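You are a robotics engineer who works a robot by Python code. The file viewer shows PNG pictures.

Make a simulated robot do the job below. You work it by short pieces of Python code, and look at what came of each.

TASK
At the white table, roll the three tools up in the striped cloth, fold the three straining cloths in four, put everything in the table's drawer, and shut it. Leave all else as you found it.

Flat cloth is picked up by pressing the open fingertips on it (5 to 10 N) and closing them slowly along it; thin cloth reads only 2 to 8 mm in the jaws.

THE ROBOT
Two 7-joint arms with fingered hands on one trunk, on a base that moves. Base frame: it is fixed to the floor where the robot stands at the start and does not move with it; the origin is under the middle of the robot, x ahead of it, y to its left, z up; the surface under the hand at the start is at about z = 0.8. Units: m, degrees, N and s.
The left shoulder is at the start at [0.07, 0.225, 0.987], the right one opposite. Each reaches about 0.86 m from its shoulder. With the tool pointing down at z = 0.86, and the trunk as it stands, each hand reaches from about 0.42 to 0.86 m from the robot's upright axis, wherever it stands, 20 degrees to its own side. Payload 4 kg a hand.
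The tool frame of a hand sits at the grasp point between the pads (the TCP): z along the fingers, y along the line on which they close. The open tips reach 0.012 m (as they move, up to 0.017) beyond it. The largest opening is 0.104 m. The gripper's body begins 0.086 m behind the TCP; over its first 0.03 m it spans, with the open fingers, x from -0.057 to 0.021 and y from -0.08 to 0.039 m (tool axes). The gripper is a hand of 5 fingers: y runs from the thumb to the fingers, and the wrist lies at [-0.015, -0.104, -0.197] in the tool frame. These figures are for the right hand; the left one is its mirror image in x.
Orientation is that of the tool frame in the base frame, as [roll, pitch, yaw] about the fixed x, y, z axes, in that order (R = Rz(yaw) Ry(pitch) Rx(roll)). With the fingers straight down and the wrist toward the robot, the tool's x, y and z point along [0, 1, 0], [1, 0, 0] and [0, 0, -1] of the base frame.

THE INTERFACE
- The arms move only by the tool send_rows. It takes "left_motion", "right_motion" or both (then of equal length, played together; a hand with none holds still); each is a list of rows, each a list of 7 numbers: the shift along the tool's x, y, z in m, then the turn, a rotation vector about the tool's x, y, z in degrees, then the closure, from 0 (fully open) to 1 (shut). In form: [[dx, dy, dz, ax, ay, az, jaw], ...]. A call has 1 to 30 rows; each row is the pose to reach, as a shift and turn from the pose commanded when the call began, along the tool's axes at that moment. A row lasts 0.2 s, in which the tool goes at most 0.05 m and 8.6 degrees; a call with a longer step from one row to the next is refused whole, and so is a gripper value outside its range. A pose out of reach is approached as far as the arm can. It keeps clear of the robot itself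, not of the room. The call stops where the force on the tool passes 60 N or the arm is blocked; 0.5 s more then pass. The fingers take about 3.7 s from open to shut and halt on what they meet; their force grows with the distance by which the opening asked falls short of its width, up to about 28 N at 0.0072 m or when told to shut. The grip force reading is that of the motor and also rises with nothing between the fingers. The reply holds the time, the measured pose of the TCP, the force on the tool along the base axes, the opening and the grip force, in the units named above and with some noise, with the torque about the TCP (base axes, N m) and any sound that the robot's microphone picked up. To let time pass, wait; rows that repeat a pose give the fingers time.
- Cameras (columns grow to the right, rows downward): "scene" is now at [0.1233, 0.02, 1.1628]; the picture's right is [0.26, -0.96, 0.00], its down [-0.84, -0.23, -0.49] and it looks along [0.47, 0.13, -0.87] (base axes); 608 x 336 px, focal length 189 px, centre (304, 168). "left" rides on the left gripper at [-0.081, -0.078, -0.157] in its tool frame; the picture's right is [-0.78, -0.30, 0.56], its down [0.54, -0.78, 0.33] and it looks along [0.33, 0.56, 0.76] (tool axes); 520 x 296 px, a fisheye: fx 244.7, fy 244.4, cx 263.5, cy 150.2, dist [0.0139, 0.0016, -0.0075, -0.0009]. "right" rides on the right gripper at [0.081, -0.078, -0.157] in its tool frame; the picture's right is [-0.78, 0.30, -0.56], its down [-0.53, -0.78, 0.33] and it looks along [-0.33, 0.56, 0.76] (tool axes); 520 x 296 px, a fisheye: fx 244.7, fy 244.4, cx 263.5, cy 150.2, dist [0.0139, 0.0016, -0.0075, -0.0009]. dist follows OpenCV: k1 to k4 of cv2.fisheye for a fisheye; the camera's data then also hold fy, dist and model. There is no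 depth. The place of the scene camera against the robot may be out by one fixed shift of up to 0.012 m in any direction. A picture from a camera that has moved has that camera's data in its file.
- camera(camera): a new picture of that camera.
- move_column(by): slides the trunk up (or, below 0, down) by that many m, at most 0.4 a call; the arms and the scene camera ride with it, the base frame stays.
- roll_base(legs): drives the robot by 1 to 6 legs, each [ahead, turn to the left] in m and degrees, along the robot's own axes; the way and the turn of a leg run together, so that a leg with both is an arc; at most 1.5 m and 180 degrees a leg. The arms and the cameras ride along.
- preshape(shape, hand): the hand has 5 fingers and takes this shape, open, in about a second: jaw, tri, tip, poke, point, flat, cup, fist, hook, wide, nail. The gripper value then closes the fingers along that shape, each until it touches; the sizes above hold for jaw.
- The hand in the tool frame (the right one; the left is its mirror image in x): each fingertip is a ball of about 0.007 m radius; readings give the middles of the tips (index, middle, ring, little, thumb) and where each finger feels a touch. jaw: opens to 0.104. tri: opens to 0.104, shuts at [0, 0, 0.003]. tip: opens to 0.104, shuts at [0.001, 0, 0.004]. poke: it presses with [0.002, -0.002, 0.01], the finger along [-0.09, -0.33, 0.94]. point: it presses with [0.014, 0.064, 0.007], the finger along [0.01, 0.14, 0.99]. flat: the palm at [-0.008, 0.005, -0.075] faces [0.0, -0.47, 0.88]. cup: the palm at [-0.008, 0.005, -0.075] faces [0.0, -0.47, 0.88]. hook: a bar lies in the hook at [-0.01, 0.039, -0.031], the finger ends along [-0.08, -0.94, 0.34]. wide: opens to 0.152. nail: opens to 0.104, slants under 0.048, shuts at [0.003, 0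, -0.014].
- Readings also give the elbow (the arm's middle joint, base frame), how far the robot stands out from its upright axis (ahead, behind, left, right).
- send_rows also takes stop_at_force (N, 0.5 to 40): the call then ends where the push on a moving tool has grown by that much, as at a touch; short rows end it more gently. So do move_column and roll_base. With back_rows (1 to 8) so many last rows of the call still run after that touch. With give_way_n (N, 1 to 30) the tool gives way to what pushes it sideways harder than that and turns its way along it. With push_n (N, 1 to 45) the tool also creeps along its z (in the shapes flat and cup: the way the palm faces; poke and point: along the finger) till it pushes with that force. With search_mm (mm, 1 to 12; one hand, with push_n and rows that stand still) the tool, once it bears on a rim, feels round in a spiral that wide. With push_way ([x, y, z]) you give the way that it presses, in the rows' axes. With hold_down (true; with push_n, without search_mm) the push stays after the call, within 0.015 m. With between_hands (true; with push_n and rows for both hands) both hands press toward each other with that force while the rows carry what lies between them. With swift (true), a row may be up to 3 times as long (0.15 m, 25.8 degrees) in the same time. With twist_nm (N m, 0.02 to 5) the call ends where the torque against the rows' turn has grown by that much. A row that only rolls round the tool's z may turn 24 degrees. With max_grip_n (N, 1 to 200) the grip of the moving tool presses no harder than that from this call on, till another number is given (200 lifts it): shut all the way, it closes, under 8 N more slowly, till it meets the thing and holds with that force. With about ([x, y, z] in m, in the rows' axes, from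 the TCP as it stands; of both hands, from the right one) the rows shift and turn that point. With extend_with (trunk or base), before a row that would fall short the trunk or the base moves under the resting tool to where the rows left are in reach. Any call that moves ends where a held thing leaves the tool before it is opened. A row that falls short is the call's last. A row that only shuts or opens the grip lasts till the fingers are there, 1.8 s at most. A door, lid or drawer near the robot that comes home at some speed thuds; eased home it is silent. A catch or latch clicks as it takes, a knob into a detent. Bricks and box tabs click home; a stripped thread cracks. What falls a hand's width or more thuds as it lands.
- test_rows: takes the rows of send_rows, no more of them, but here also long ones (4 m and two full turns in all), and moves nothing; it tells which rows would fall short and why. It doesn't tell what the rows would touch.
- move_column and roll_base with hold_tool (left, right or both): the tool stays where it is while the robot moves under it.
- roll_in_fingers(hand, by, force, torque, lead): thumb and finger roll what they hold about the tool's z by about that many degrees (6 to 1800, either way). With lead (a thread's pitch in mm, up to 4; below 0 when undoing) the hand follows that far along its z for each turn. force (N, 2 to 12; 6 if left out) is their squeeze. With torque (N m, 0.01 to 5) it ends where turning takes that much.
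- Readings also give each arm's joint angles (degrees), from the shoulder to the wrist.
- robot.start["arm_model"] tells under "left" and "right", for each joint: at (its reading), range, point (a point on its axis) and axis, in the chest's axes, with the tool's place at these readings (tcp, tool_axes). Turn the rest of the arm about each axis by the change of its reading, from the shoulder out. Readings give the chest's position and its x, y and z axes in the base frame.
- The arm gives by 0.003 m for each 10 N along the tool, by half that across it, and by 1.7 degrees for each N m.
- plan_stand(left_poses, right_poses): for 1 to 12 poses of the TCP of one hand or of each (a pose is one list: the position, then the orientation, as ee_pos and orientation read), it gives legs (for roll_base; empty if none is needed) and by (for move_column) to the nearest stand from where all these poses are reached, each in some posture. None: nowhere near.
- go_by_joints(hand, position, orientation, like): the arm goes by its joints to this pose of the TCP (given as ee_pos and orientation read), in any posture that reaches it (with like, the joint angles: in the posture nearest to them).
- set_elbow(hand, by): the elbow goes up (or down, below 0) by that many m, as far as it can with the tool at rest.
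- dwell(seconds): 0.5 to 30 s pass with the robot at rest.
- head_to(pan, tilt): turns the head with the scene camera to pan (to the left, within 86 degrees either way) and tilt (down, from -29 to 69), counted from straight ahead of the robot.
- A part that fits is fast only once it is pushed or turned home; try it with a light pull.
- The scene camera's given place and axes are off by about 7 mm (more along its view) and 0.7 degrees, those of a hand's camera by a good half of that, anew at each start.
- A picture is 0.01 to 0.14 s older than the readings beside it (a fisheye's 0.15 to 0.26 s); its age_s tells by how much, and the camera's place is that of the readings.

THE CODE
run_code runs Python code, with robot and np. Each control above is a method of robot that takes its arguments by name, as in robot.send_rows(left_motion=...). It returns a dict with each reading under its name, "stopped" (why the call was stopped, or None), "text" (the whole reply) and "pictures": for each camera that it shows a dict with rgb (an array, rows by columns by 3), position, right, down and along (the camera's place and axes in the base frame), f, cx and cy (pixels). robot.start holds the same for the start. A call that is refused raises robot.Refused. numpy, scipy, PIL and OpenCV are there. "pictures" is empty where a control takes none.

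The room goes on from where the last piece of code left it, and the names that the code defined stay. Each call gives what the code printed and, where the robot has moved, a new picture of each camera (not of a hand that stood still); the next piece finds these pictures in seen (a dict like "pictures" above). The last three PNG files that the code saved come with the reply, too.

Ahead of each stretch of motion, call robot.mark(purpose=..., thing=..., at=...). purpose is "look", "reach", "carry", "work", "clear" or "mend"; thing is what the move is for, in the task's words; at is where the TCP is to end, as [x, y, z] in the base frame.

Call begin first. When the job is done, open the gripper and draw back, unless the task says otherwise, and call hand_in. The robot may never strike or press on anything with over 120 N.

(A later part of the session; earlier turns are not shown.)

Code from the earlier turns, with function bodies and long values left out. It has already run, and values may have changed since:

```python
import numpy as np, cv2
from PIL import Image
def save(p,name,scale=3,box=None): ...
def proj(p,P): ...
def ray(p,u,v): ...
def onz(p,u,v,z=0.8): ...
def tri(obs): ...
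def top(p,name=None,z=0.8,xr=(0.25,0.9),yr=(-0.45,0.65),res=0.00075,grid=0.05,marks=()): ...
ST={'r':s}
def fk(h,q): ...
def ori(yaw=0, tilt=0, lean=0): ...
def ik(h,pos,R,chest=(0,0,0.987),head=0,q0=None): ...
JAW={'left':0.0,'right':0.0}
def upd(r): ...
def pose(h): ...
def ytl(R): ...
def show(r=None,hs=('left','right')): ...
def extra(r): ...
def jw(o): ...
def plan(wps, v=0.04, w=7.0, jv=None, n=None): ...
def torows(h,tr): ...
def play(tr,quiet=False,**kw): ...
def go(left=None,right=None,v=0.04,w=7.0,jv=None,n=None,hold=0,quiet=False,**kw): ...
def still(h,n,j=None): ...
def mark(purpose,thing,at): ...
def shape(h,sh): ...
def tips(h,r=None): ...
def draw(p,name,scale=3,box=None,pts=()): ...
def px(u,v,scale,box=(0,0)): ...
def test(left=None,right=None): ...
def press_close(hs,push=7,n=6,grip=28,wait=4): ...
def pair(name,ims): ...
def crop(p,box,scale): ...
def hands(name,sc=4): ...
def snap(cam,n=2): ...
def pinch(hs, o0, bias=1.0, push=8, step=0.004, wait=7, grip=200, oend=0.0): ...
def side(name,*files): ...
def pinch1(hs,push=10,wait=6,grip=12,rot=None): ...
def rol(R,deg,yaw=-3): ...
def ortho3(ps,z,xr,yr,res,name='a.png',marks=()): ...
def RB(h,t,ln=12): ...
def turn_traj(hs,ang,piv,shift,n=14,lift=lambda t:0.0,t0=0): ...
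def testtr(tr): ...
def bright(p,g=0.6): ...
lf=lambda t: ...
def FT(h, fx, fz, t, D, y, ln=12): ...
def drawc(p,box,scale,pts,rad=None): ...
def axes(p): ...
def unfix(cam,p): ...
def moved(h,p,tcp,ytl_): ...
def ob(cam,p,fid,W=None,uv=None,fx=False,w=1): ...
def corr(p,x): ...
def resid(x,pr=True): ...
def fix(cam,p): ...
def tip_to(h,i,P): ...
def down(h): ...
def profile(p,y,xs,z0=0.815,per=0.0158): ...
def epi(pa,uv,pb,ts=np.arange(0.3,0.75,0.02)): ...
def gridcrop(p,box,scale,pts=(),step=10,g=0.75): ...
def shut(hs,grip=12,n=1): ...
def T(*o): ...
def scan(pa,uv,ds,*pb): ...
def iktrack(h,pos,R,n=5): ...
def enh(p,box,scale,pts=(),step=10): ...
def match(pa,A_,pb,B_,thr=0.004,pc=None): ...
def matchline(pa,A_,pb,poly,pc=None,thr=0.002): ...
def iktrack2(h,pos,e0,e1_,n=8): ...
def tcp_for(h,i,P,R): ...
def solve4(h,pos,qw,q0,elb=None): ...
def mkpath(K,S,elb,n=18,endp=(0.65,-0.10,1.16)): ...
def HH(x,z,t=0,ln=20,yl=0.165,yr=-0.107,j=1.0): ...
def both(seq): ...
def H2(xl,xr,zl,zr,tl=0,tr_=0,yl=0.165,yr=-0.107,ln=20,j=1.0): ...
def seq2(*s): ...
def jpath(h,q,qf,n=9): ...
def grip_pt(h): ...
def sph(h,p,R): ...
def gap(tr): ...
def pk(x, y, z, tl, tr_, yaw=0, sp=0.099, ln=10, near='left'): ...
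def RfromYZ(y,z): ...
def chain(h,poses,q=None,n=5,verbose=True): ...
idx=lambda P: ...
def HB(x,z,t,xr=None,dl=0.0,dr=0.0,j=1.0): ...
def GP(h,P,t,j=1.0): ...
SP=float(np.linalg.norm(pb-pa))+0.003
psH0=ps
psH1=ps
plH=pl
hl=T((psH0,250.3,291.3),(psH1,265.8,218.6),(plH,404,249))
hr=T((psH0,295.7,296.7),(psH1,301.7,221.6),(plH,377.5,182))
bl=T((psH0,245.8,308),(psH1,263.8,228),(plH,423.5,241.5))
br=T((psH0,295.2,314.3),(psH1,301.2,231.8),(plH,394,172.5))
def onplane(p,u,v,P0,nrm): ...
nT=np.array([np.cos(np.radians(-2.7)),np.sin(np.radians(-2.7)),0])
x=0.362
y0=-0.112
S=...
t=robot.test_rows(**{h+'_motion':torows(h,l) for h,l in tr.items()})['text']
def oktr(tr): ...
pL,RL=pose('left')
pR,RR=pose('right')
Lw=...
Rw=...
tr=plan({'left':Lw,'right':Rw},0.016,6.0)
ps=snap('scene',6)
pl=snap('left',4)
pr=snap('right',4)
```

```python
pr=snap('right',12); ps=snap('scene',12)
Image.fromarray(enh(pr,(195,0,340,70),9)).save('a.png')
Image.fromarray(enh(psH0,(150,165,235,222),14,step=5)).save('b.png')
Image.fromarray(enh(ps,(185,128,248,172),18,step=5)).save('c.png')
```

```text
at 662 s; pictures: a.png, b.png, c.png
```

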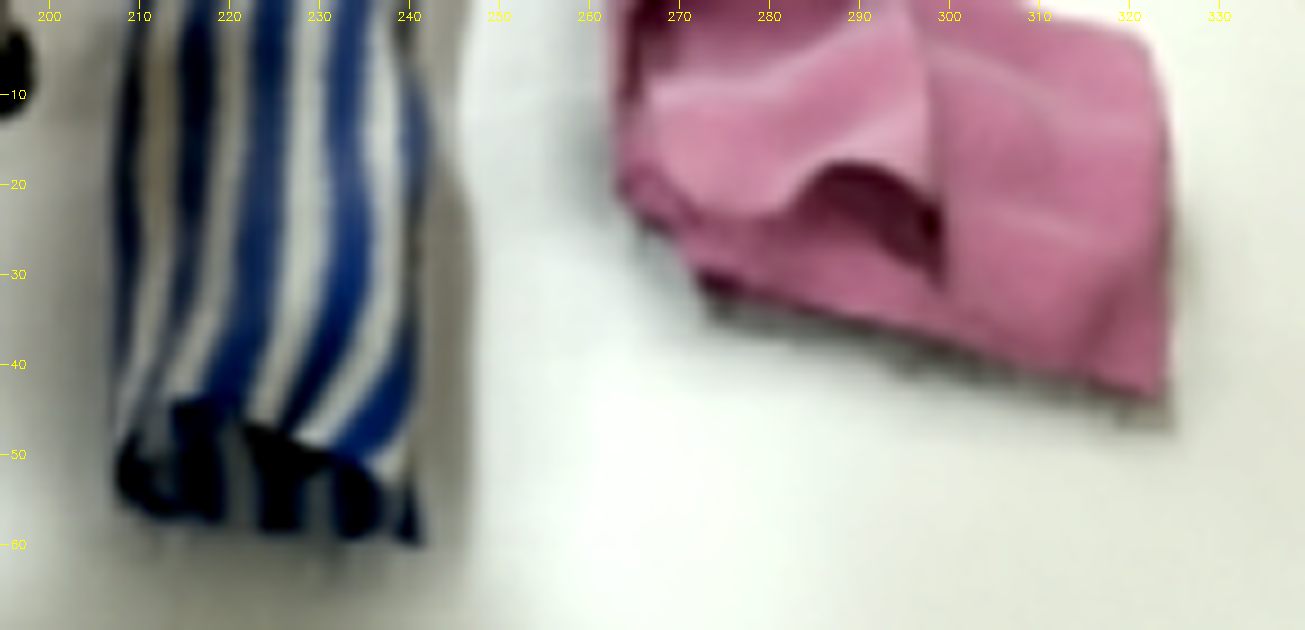

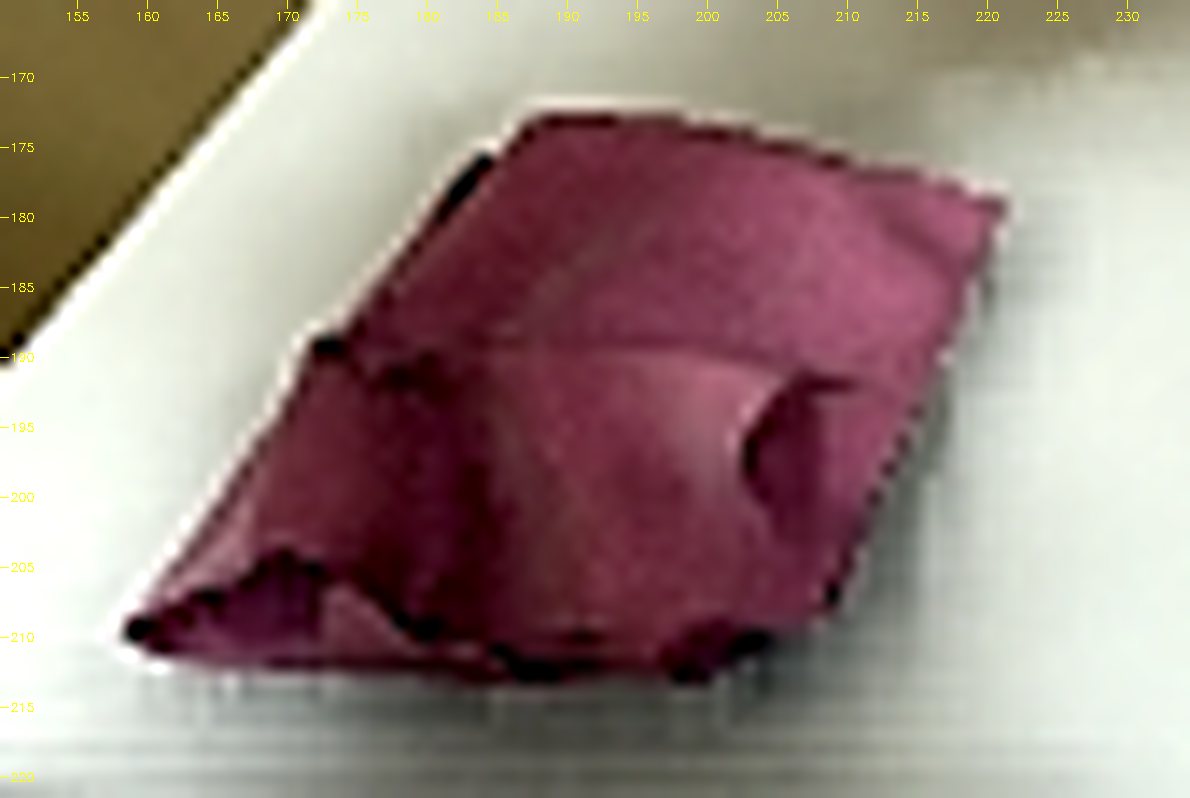

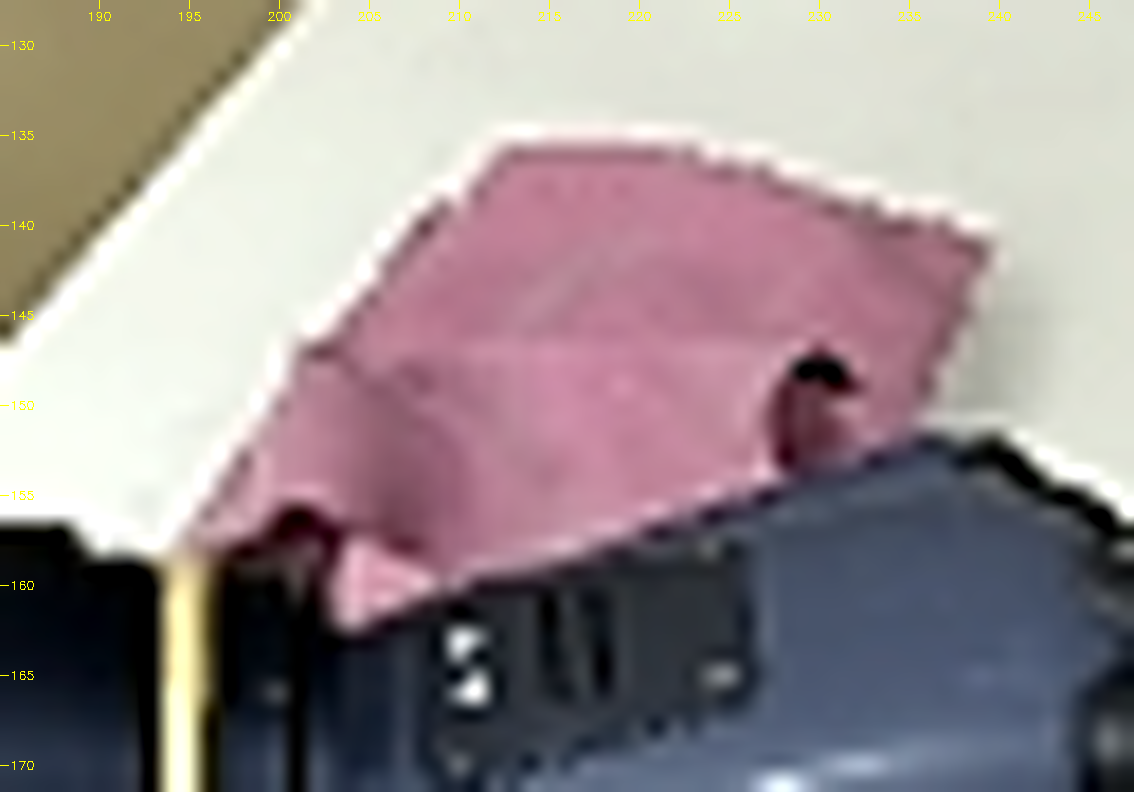

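```python
mark('reach','drawer',(0.33,0.10,0.74))
r=upd(robot.roll_base(legs=[[-0.13,0]])); print(r['robot x, y, heading'],r['chest position'])
ch=np.array(r['chest position'])
r=shape('left','hook'); show(r); print(r['left_fingertips'])
ps=snap('scene',8); pl=snap('left',8); pr=snap('right',4)
print(proj(ps,[hl,hr,bl,br]),proj(pl,[hl,hr,bl,br]))
Image.fromarray(gridcrop(ps,(230,160,350,225),10,pts=[hl,hr,bl,br])).save('a.png')
Image.fromarray(gridcrop(pl,(0,0,520,296),2,pts=[hl,hr,bl,br],step=50)).save('b.png')
```

```text
[-0.2168, -0.002, 0.3] [-0.2181, -0.0002, 1.087]
t 665.5 stopped None
  left [0.2383, 0.1399, 0.8993] ytl [-65.4 -30.3  -0. ] F [1.7, 0.8, 2.8] open 0.0399 grip 0.1 q [42, 70, -49, 123, 109, -32, -37]
  right [0.3484, -0.0006, 0.9399] ytl [64.8 10.1  9.6] F [1.5, 0.6, 0.9] open 0.0399 grip 0.1 q [89, 20, -77, 74, 98, -77, -7]
[[-0.0082, 0.0357, -0.0147], [0.0103, 0.0397, -0.0078], [0.0287, 0.0329, -0.0149], [0.0474, 0.0233, -0.0275], [-0.0496, 0.0487, -0.0425]]
[[272.232 188.14 ]
 [303.222 190.321]
 [270.222 195.455]
 [302.968 198.383]] [[272.123 275.654]
 [296.156 213.319]
 [288.859 278.772]
 [313.303 212.538]]
at 665 s; pictures: scene, right, left, a.png, b.png
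```

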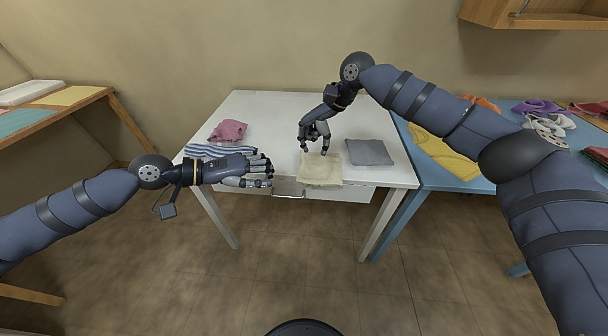

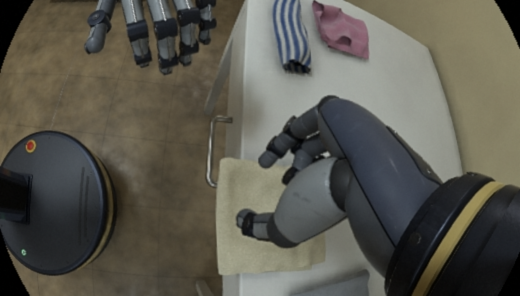

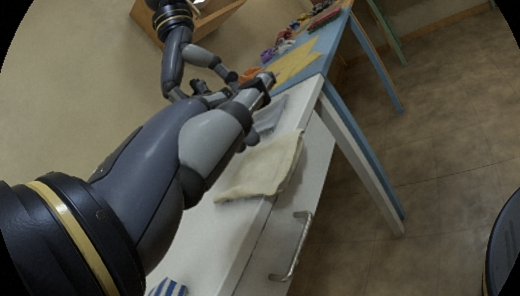

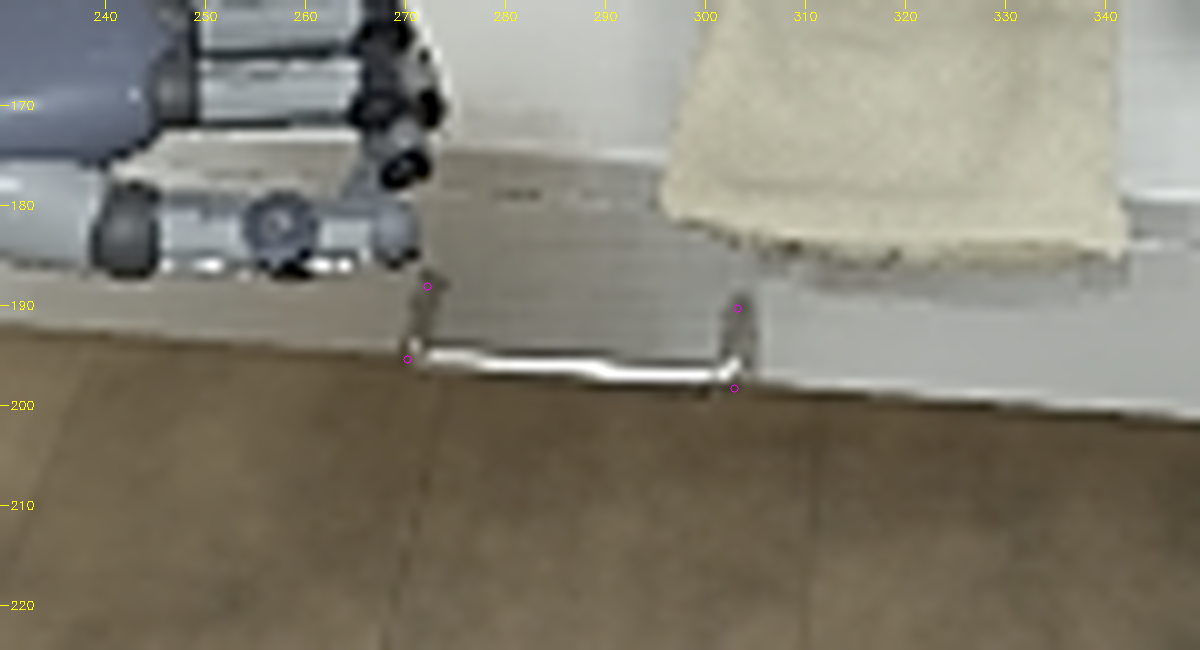

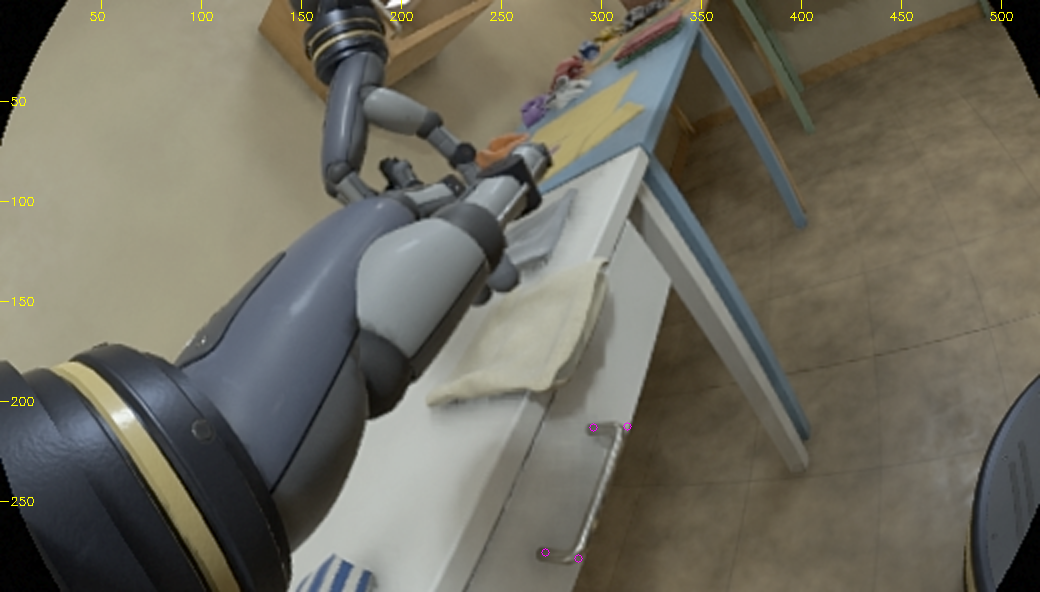

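```python
dT=np.array([np.cos(np.radians(-2.7)),np.sin(np.radians(-2.7)),0])
bar=np.array([0.3455,0.092,0.717])
for tl in (-58,-50):
    Rh=ori(-2.7,tl,0)
    tc=bar-Rh.apply([0.008,0,-0.005])
    L=[((0.25,0.11,0.80),ori(-20,-45,0)),(tc-Rh.apply([0,0,0.05]),Rh),(tc,Rh)]+[(tc-dT*s,Rh) for s in (0.1,0.2,0.25,0.28,0.31,0.34)]
    chain('left',L); test(left=L)
```

```text
[0.25 0.11 0.8 ] [-20. -45.  -0.] [-16.  17. -16. 131.   3. -29.   8.] 0.0 0.0 elbow [-0.22  0.31  0.78] wrist [0.05 0.2  0.87]
[0.307 0.086 0.741] [ -3. -58.   0.] [-17. -16.  -8. 105. -15.   5.  -2.] 0.0 0.0 elbow [-0.22  0.13  0.78] wrist [0.09 0.11 0.76]
[0.349 0.084 0.714] [ -3. -58.   0.] [ -9. -16.  -4.  94. -15.   9.  -2.] 0.0 0.0 elbow [-0.18  0.13  0.77] wrist [0.13 0.11 0.73]
[0.249 0.089 0.714] [ -3. -58.   0.] [-27. -15.  -8. 107. -15.  13.  -2.] 0.0 0.0 elbow [-0.28  0.14  0.79] wrist [0.03 0.11 0.73]
[0.15  0.093 0.714] [ -3. -58.   0.] [-45. -13. -11. 115. -15.  23.  -3.] 0.0 0.0 elbow [-0.36  0.14  0.85] wrist [-0.07  0.12  0.73]
[0.1   0.096 0.714] [ -3. -58.   0.] [-53. -13. -11. 116. -14.  30.  -3.] 0.0 0.0 elbow [-0.39  0.15  0.88] wrist [-0.12  0.12  0.73]
[0.07  0.097 0.714] [ -3. -58.   0.] [-58. -12. -11. 117. -14.  35.  -4.] 0.0 0.0 elbow [-0.41  0.15  0.9 ] wrist [-0.15  0.12  0.73]
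[0.04  0.098 0.714] [ -3. -58.   0.] [-63. -11. -11. 116. -14.  39.  -4.] 0.0 0.0 elbow [-0.43  0.16  0.92] wrist [-0.18  0.12  0.73]
[0.01  0.1   0.714] [ -3. -58.   0.] [-65.  -4. -16. 116.  -1.  43. -16.] 0.0 0.0 elbow [-0.44  0.2   0.93] wrist [-0.21  0.13  0.73]
  every row is in reach
[0.25 0.11 0.8 ] [-20. -45.  -0.] [-16.  17. -16. 131.   3. -29.   8.] 0.0 0.0 elbow [-0.22  0.31  0.78] wrist [0.05 0.2  0.87]
[0.311 0.086 0.746] [ -3. -50.   0.] [-16. -16.  -9. 111. -19.  -9.   2.] 0.0 0.0 elbow [-0.22  0.13  0.78] wrist [0.09 0.11 0.79]
[0.349 0.084 0.714] [ -3. -50.   0.] [ -9. -16.  -6.  99. -19.  -5.   3.] 0.0 0.0 elbow [-0.18  0.13  0.77] wrist [0.13 0.11 0.76]
[0.249 0.089 0.714] [ -3. -50.   0.] [-27. -15. -10. 113. -20.  -0.   2.] 0.0 0.0 elbow [-0.28  0.13  0.8 ] wrist [0.03 0.11 0.76]
[0.149 0.093 0.714] [ -3. -50.   0.] [-46. -15. -12. 121. -20.  11.   1.] 0.0 0.0 elbow [-0.36  0.14  0.85] wrist [-0.07  0.12  0.76]
[0.099 0.096 0.714] [ -3. -50.   0.] [-55. -14. -12. 122. -20.  18.   0.] 0.0 0.0 elbow [-0.4   0.14  0.89] wrist [-0.12  0.12  0.76]
[0.069 0.097 0.714] [ -3. -50.   0.] [-61. -14. -12. 123. -19.  23.  -0.] 0.0 0.0 elbow [-0.42  0.14  0.91] wrist [-0.15  0.12  0.76]
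[0.039 0.098 0.714] [ -3. -50.   0.] [-65. -10. -14. 123. -10.  27.  -8.] 0.0 0.0 elbow [-0.43  0.16  0.93] wrist [-0.18  0.12  0.76]
[0.009 0.1   0.714] [ -3. -50.   0.] [-65.   5. -23. 122.  21.  34. -36.] 0.0 0.0 elbow [-0.44  0.24  0.93] wrist [-0.21  0.13  0.76]
  every row is in reach
at 665 s; pictures: scene
```

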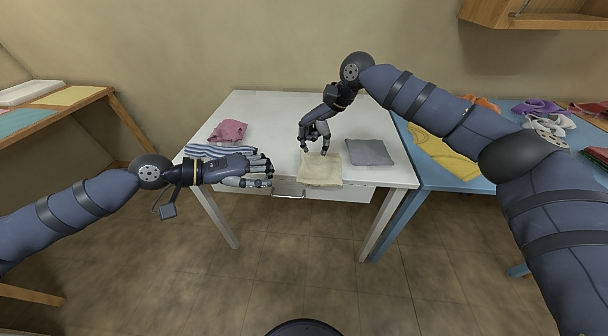

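```python
shape('left','jaw')
Rh=ori(-2.7,-57,0)
tc=bar-Rh.apply([0.010,0,-0.005])
mark('reach','drawer',tc)
tr=plan({'left':[((0.25,0.115,0.81),ori(-22,-47,0),jw(0.05)),(tc-Rh.apply([0,0,0.045]),Rh,jw(0.034))]},0.025,6.5)
if oktr(tr): play(tr)
ps=snap('scene',6); pl=snap('left',8); pr=snap('right',4)
tp=tips('left'); print(tp.round(3),ST['r']['left_elbow'])
Image.fromarray(gridcrop(pl,(180,60,420,260),5,pts=[hl,hr,bl,br,bar,tp[0],tp[4]],step=20)).save('b.png')
Image.fromarray(gridcrop(pr,(120,40,300,220),5,pts=[hl,hr,bl,br,bar,*tp],step=20)).save('a.png')
```

```text
t 670.9 stopped None
  left [0.3115, 0.0834, 0.7387] ytl [ -2.7 -57.   -0. ] F [0.7, 0.8, 3.1] open 0.0356 grip 0.0 q [-6, 13, -33, 105, -86, -32, 91]
   > left joints allow a turn about the tool's z of: [310.0, -40.0]
[[0.327 0.077 0.757]
 [0.328 0.094 0.757]
 [0.326 0.11  0.76 ]
 [0.318 0.126 0.768]
 [0.3   0.083 0.718]] [-0.165, 0.286, 0.762]
at 671 s; pictures: scene, left, b.png, a.png
```

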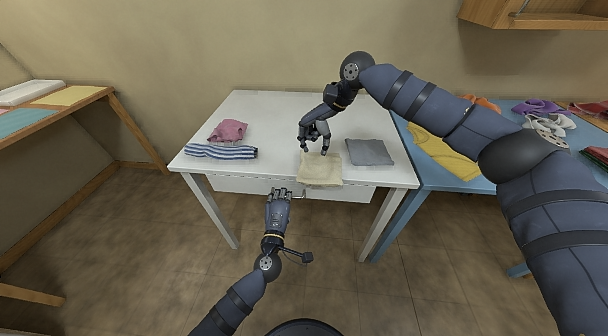

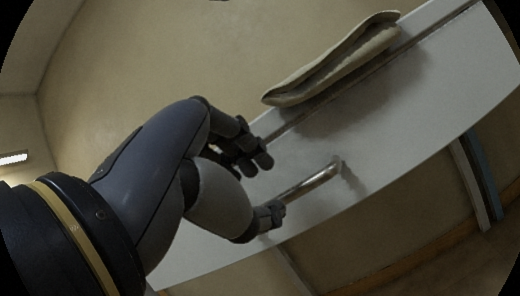

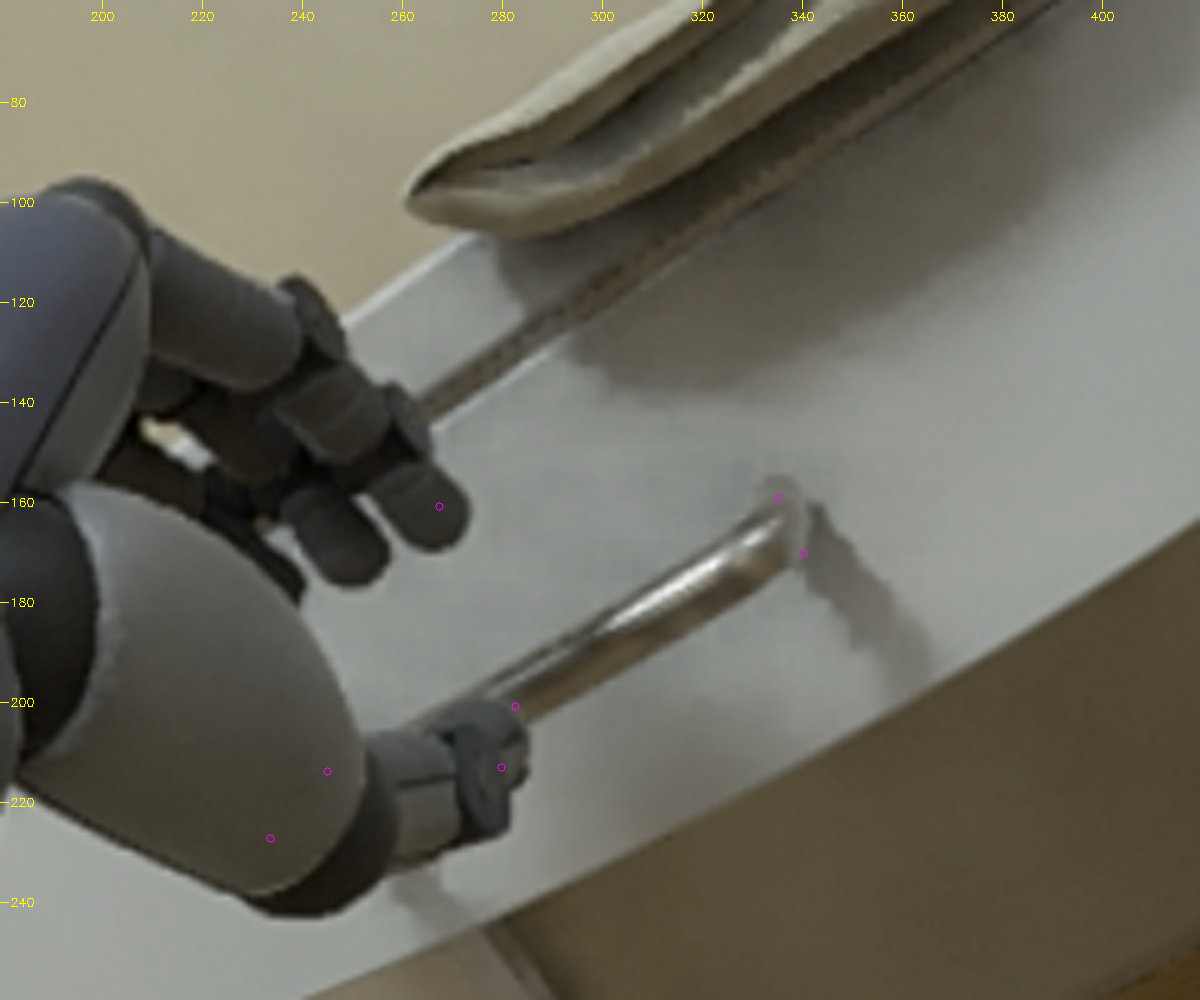

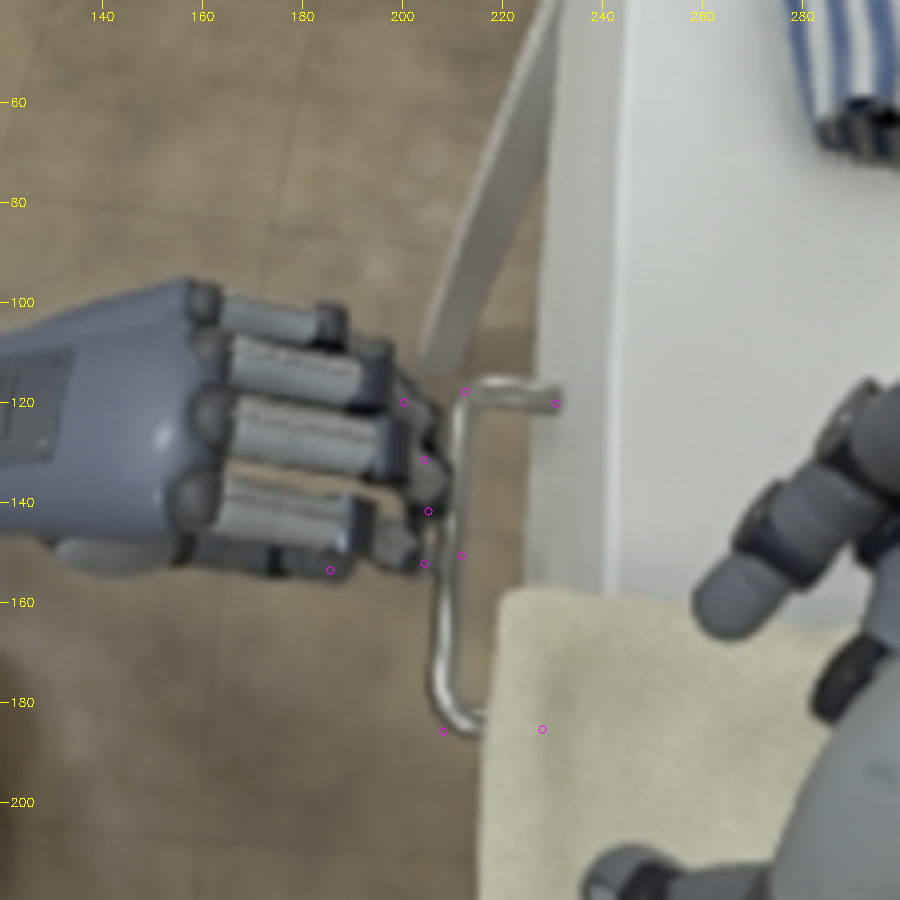

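```python
matchline(pr,[(208.7,160),(208,172)],pl,[(284,200),(300,190.5),(320,178.5),(335,169)],ps,thr=0.003)
T((pl,335,159),(pr,228,185.5))
Xb=tri([(pr,208.7,160),(pl,300,190.5)])[0]; print(Xb)
```

```text
(208.7, 160)
     [296.6 192.5] [0.34, 0.075, 0.718] 0.0 d 0.646 [291.0, 197.0]
(208, 172)
     [315.8 181. ] [0.339, 0.054, 0.718] 0.0002 d 0.645 [297.0, 198.0]
[0.373 0.031 0.721] [0. 0.] dist 0.627
[0.341 0.073 0.718]
at 671 s; pictures: none, as the robot has not moved
```

```python
bar=np.array([0.341,0.092,0.718])
tc=bar-Rh.apply([0.010,0,-0.007])
mark('reach','drawer',tc)
go(left=[(tc,Rh,jw(0.032))],v=0.012,stop_at_force=12)
shut(['left'],25,1); JAW['left']=1.0
pl=snap('left',4); pr=snap('right',4)
print(tips('left').round(3))
pair('a.png',[gridcrop(pl,(180,90,380,260),4,step=20),gridcrop(pr,(120,50,300,220),4,step=20)])
```

```text
t 673.1 stopped None
  left [0.3465, 0.0824, 0.7143] ytl [ -3.  -57.    0.2] F [1.7, -0.3, 3.0] open 0.031 grip 0.1 q [1, 13, -35, 95, -89, -33, 99]
   > left joints allow a turn about the tool's z of: [140.0, -50.0]
t 674.6 stopped None
  left [0.3479, 0.0825, 0.7167] ytl [ -3.3 -57.1   0.6] F [5.4, 0.1, 5.4] open 0.0 grip 24.7 q [1, 12, -35, 95, -89, -33, 98]
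   > left_touch: [[-0.0077, 0.0045, -0.0031], [0.011, 0.0023, -0.0006], [0.028, 0.0018, -0.0016], [0.043, 0.0014, -0.0097], [-0.0011, -0.0069, -0.0031]]
   > left joints allow a turn about the tool's z of: [140.0, -50.0]
left [-0.007  0.006  0.006] [-0.    -0.009  0.003] 0.0166
[[0.356 0.075 0.719]
 [0.354 0.093 0.72 ]
 [0.355 0.11  0.721]
 [0.343 0.127 0.727]
 [0.346 0.082 0.707]]
at 675 s; pictures: scene, left, a.png
```

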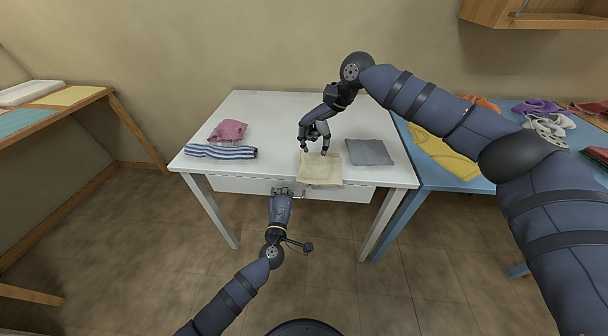

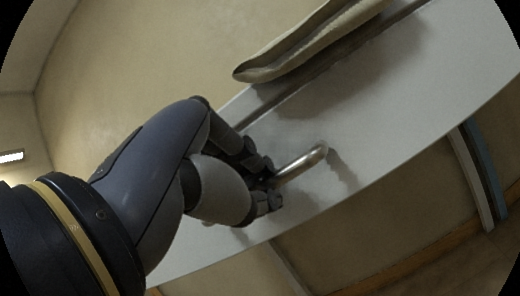

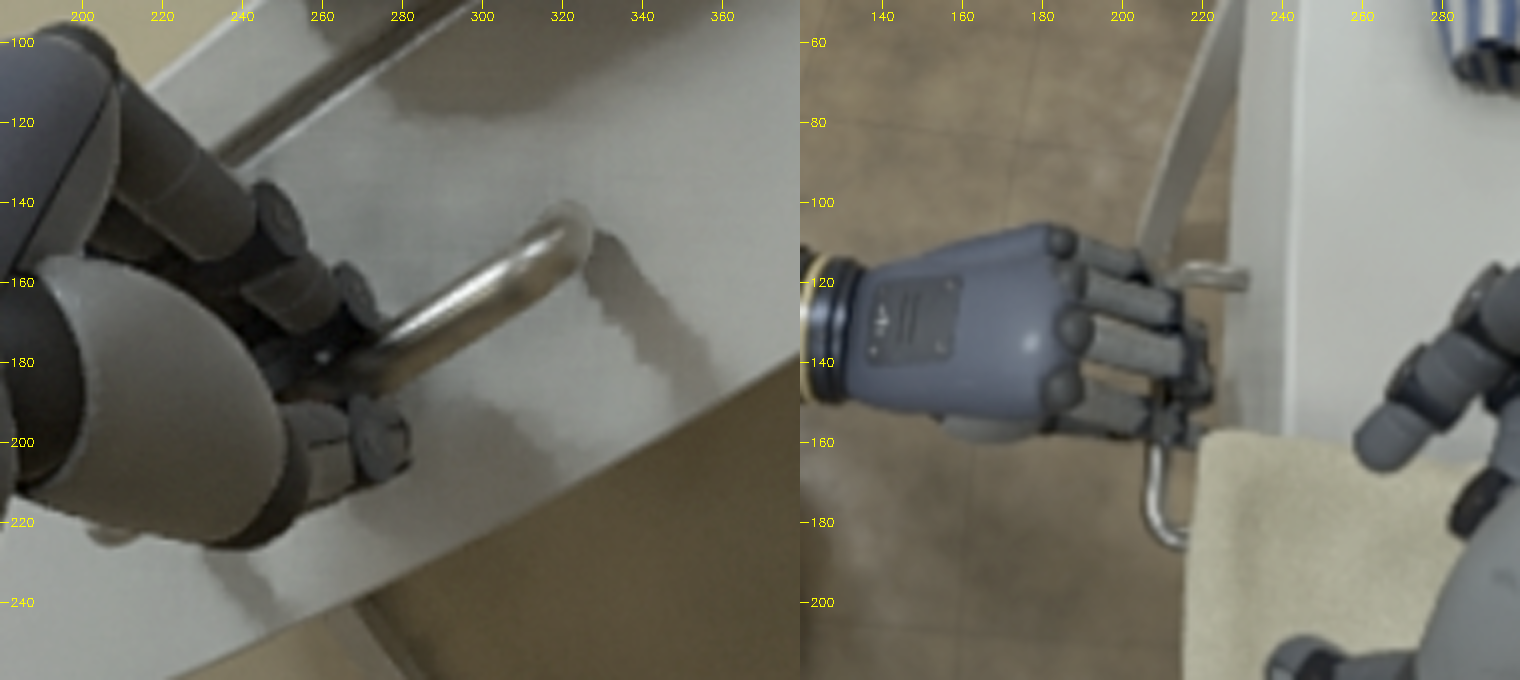

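```python
p0,R0h=pose('left')
mark('work','drawer',p0-dT*0.31)
tr={'left':[(p0-dT*0.31*(i+1)/30,R0h,1.0) for i in range(30)]}
if oktr(tr):
    r=play(tr,stop_at_force=22,give_way_n=8)
print('pulled',p0-pose('left')[0],ST['r']['left_elbow'])
ps=snap('scene',6); save(ps,'a.png',2)
```

```text
t 687.5 stopped None
  left [0.0387, 0.096, 0.7155] ytl [ -5.6 -57.4   3.2] F [8.2, -0.4, 4.4] open 0.0 grip 25.6 q [-37, 31, -53, 117, -119, -62, 111]
   > left_touch: [[-0.0079, 0.0052, -0.0056], [0.0099, 0.0018, -0.0017], [0.0289, 0.0017, -0.0017], [0.0435, 0.0024, -0.0097], [-0.0013, -0.0059, -0.0044]]
   > left joints allow a turn about the tool's z of: [60.0, -80.0]
pulled [ 0.309 -0.013  0.001] [-0.315, 0.379, 0.847]
at 687 s; pictures: scene, left, a.png
```

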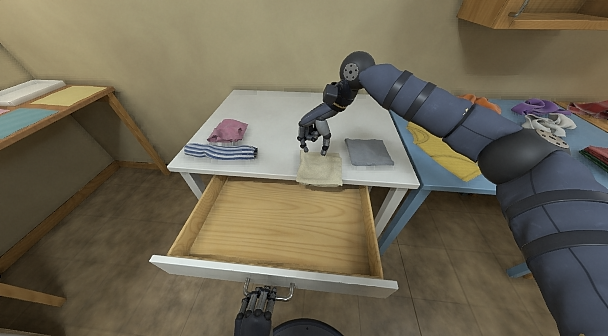

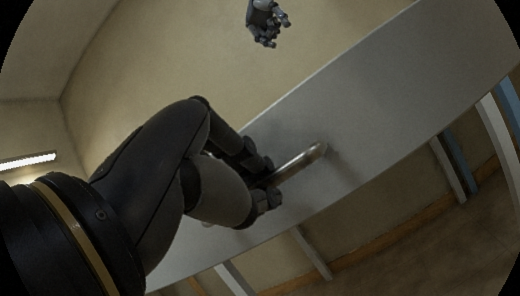

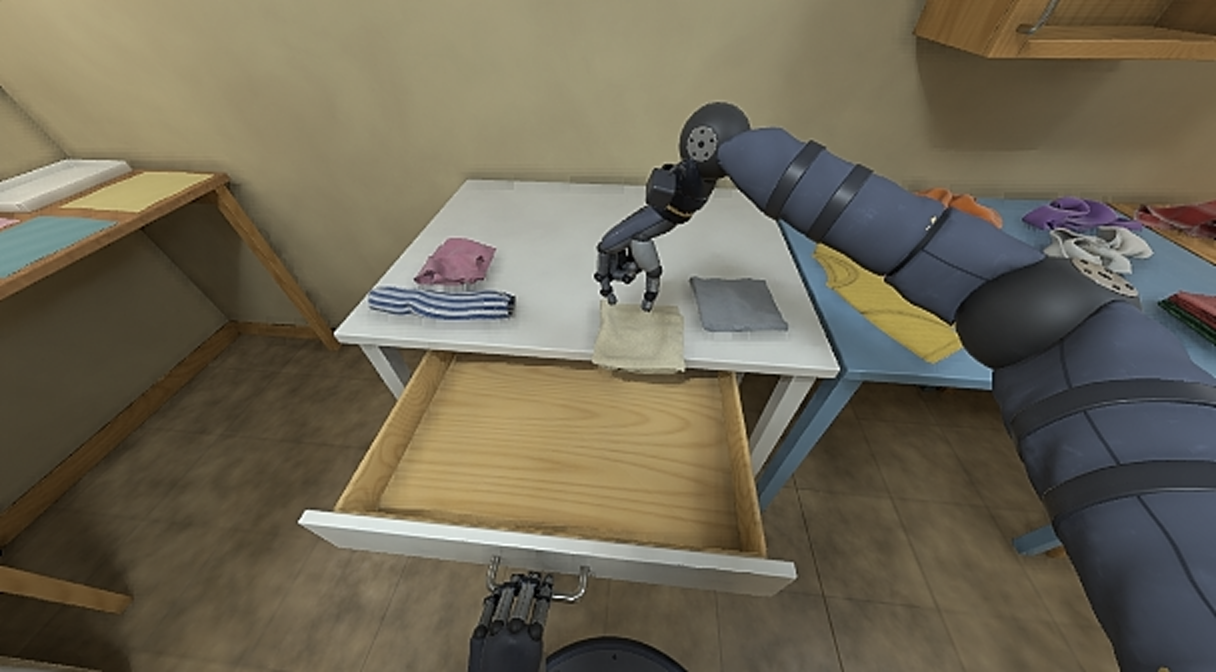

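```python
ps=snap('scene',10); pr=snap('right',8); psD=ps; prD=pr
Image.fromarray(gridcrop(ps,(140,160,420,310),5,step=20)).save('a.png')
Image.fromarray(gridcrop(pr,(0,0,300,296),4,step=20)).save('b.png')
```

```text
at 687 s; pictures: a.png, b.png
```

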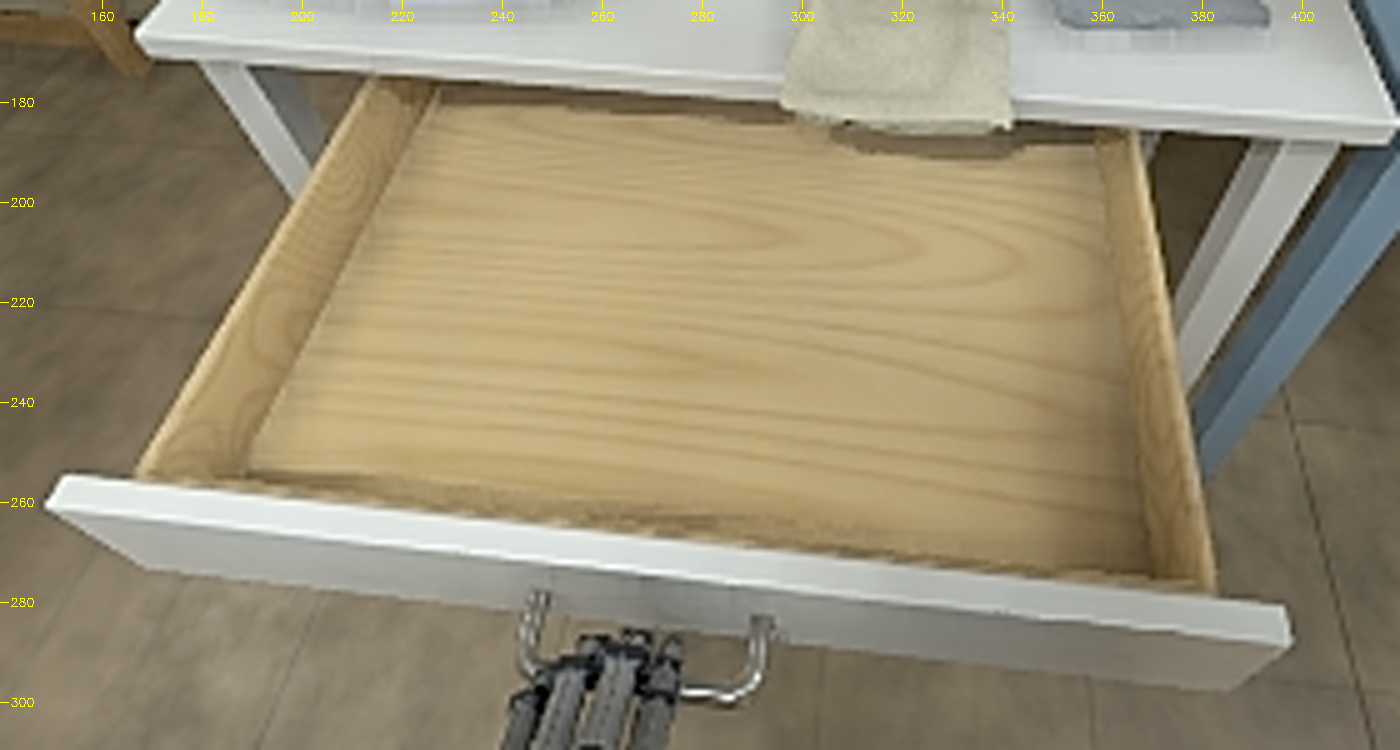

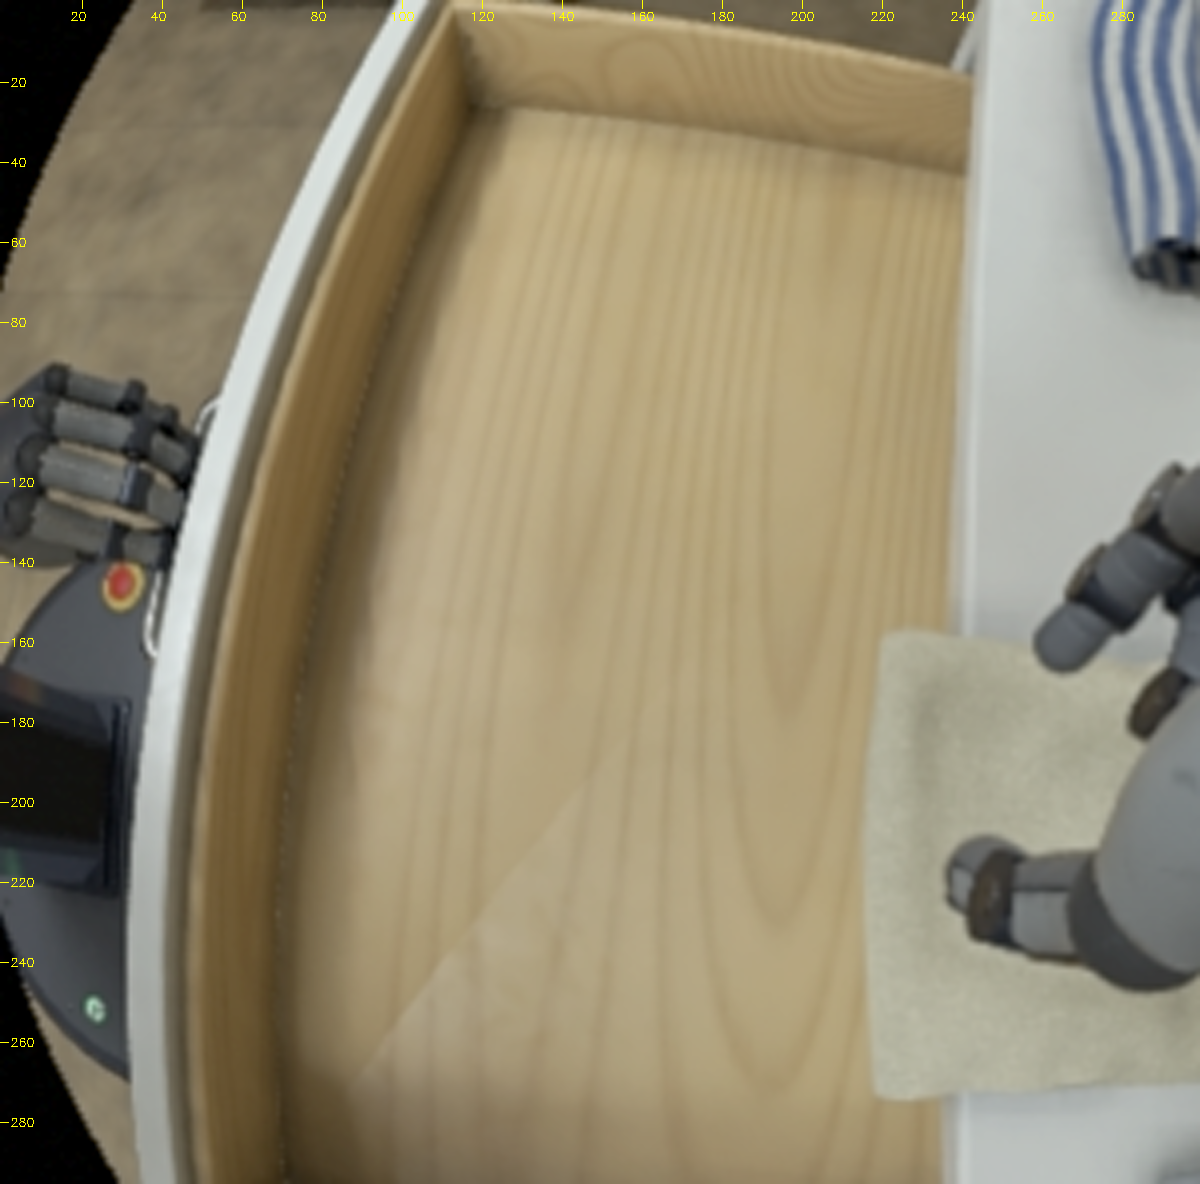

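```python
T((ps,188.5,254),(pr,117,26)); T((ps,169,255),(pr,113,2))
matchline(ps,[(200,231),(212,207)],pr,[(117,26),(150,28),(200,36),(240,43)],thr=0.002)
matchline(ps,[(184,226),(198,202)],pr,[(113,2),(150,3),(200,10),(242,19)],thr=0.002)
for z in (0.685,):
    for uv in [(188.5,254),(226,180),(370,275),(359,190)]: print('floor',uv,onz(ps,*uv,z).round(3))
    for uv in [(117,26),(83,120),(70,220),(71,290)]: print('floor front',uv,onz(pr,*uv,z).round(3))
for uv in [(169,255),(213,176),(380,277),(365,186)]: print('wall top',uv,onz(ps,*uv,0.757).round(3))
for uv in [(152,255),(396,281),(149,260),(398,287)]: print('front top',uv,onz(ps,*uv,0.776).round(3))
top(ps,'a.png',z=0.685,xr=(0.0,0.5),yr=(-0.3,0.5),res=0.0007)
```

```text
[0.122 0.354 0.715] [0.002 0.002] dist 0.839
[0.105 0.386 0.753] [0. 0.] dist 0.837
(200, 231)
     [152.6  28.4] [0.2, 0.362, 0.704] 0.0001 d 0.803 
(212, 207)
     [197.4  35.6] [0.303, 0.368, 0.689] 0.0004 d 0.767 
(184, 226)
     [150.   3.] [0.189, 0.385, 0.758] 0.0001 d 0.782 
     [150.   3.] [0.189, 0.385, 0.758] 0.0001 d 0.782 
(198, 202)
     [189.5   8.5] [0.274, 0.379, 0.76] 0.0004 d 0.731 
floor (188.5, 254) [0.133 0.375 0.685]
floor (226, 180) [0.44  0.364 0.685]
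floor (370, 275) [ 0.103 -0.177  0.685]
floor (359, 190) [ 0.415 -0.192  0.685]
floor front (117, 26) [0.11  0.379 0.685]
floor front (83, 120) [0.096 0.143 0.685]
floor front (70, 220) [ 0.093 -0.04   0.685]
floor front (71, 290) [ 0.089 -0.166  0.685]
wall top (169, 255) [0.103 0.383 0.757]
wall top (213, 176) [0.396 0.378 0.757]
wall top (380, 277) [ 0.079 -0.179  0.757]
wall top (365, 186) [ 0.376 -0.193  0.757]
front top (152, 255) [0.095 0.414 0.776]
front top (396, 281) [ 0.067 -0.209  0.776]
front top (149, 260) [0.082 0.414 0.776]
front top (398, 287) [ 0.054 -0.21   0.776]
at 687 s; pictures: a.png
```

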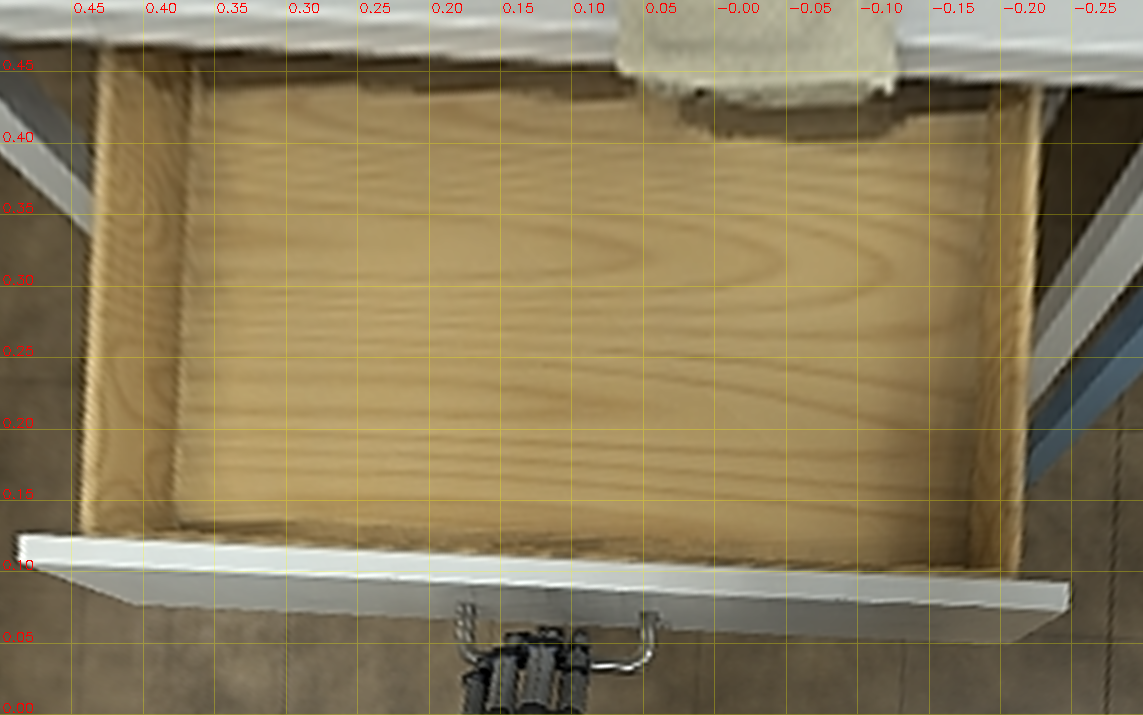

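```python
p0,R0h=pose('left')
top(ps,'a.png',z=0.815,xr=(0.33,0.75),yr=(0.15,0.58),res=0.0005)
p1=p0-dT*0.03
Rr=ori(-2,-5,0)
L=[(p1,R0h),(p1-R0h.apply([0,0,0.03]),R0h),(np.array([0.0,0.15,0.83]),ori(-10,-45,0)),(np.array([0.2,0.28,0.90]),ori(-5,-22,0)),(np.array([0.45,0.35,0.88]),Rr)]
test(left=L); chain('left',L)
```

```text
left hand would fall short: row 3, 4, 5 (row 3: joint 4 at its end (1 is at the shoulder); short by 0.025 m and 3.0 degrees; another posture of the arm reaches the last pose; with extend_with the robot looks for a place from which the rows are in reach)
[0.009 0.097 0.716] [ -6. -57.   3.] [ -40.   32.  -55.  116. -123.  -66.  113.] 0.0 0.0 elbow [-0.33  0.38  0.86] wrist [-0.21  0.12  0.73]
[-0.017  0.098  0.732] [ -6. -57.   3.] [ -44.   33.  -57.  118. -125.  -68.  112.] 0.0 0.0 elbow [-0.34  0.39  0.87] wrist [-0.24  0.12  0.75]
[0.   0.15 0.83] [-10. -45.  -0.] [ -53.   53.  -50.  143. -114.  -62.  105.] 14.9 6.5 elbow [-0.31  0.48  0.95] wrist [-0.22  0.2   0.86]
[0.2  0.28 0.9 ] [ -5. -22.  -0.] [ 140.  100. -146.  143.   42.  -49.   54.] 19.2 6.7 elbow [-0.16  0.55  1.04] wrist [0.06 0.34 1.05]
[0.45 0.35 0.88] [-2. -5.  0.] [ 118.   50. -138.   85.   83.  -31.   41.] 0.0 0.0 elbow [0.06 0.47 1.18] wrist [0.33 0.37 1.07]
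at 687 s; pictures: scene, a.png
```

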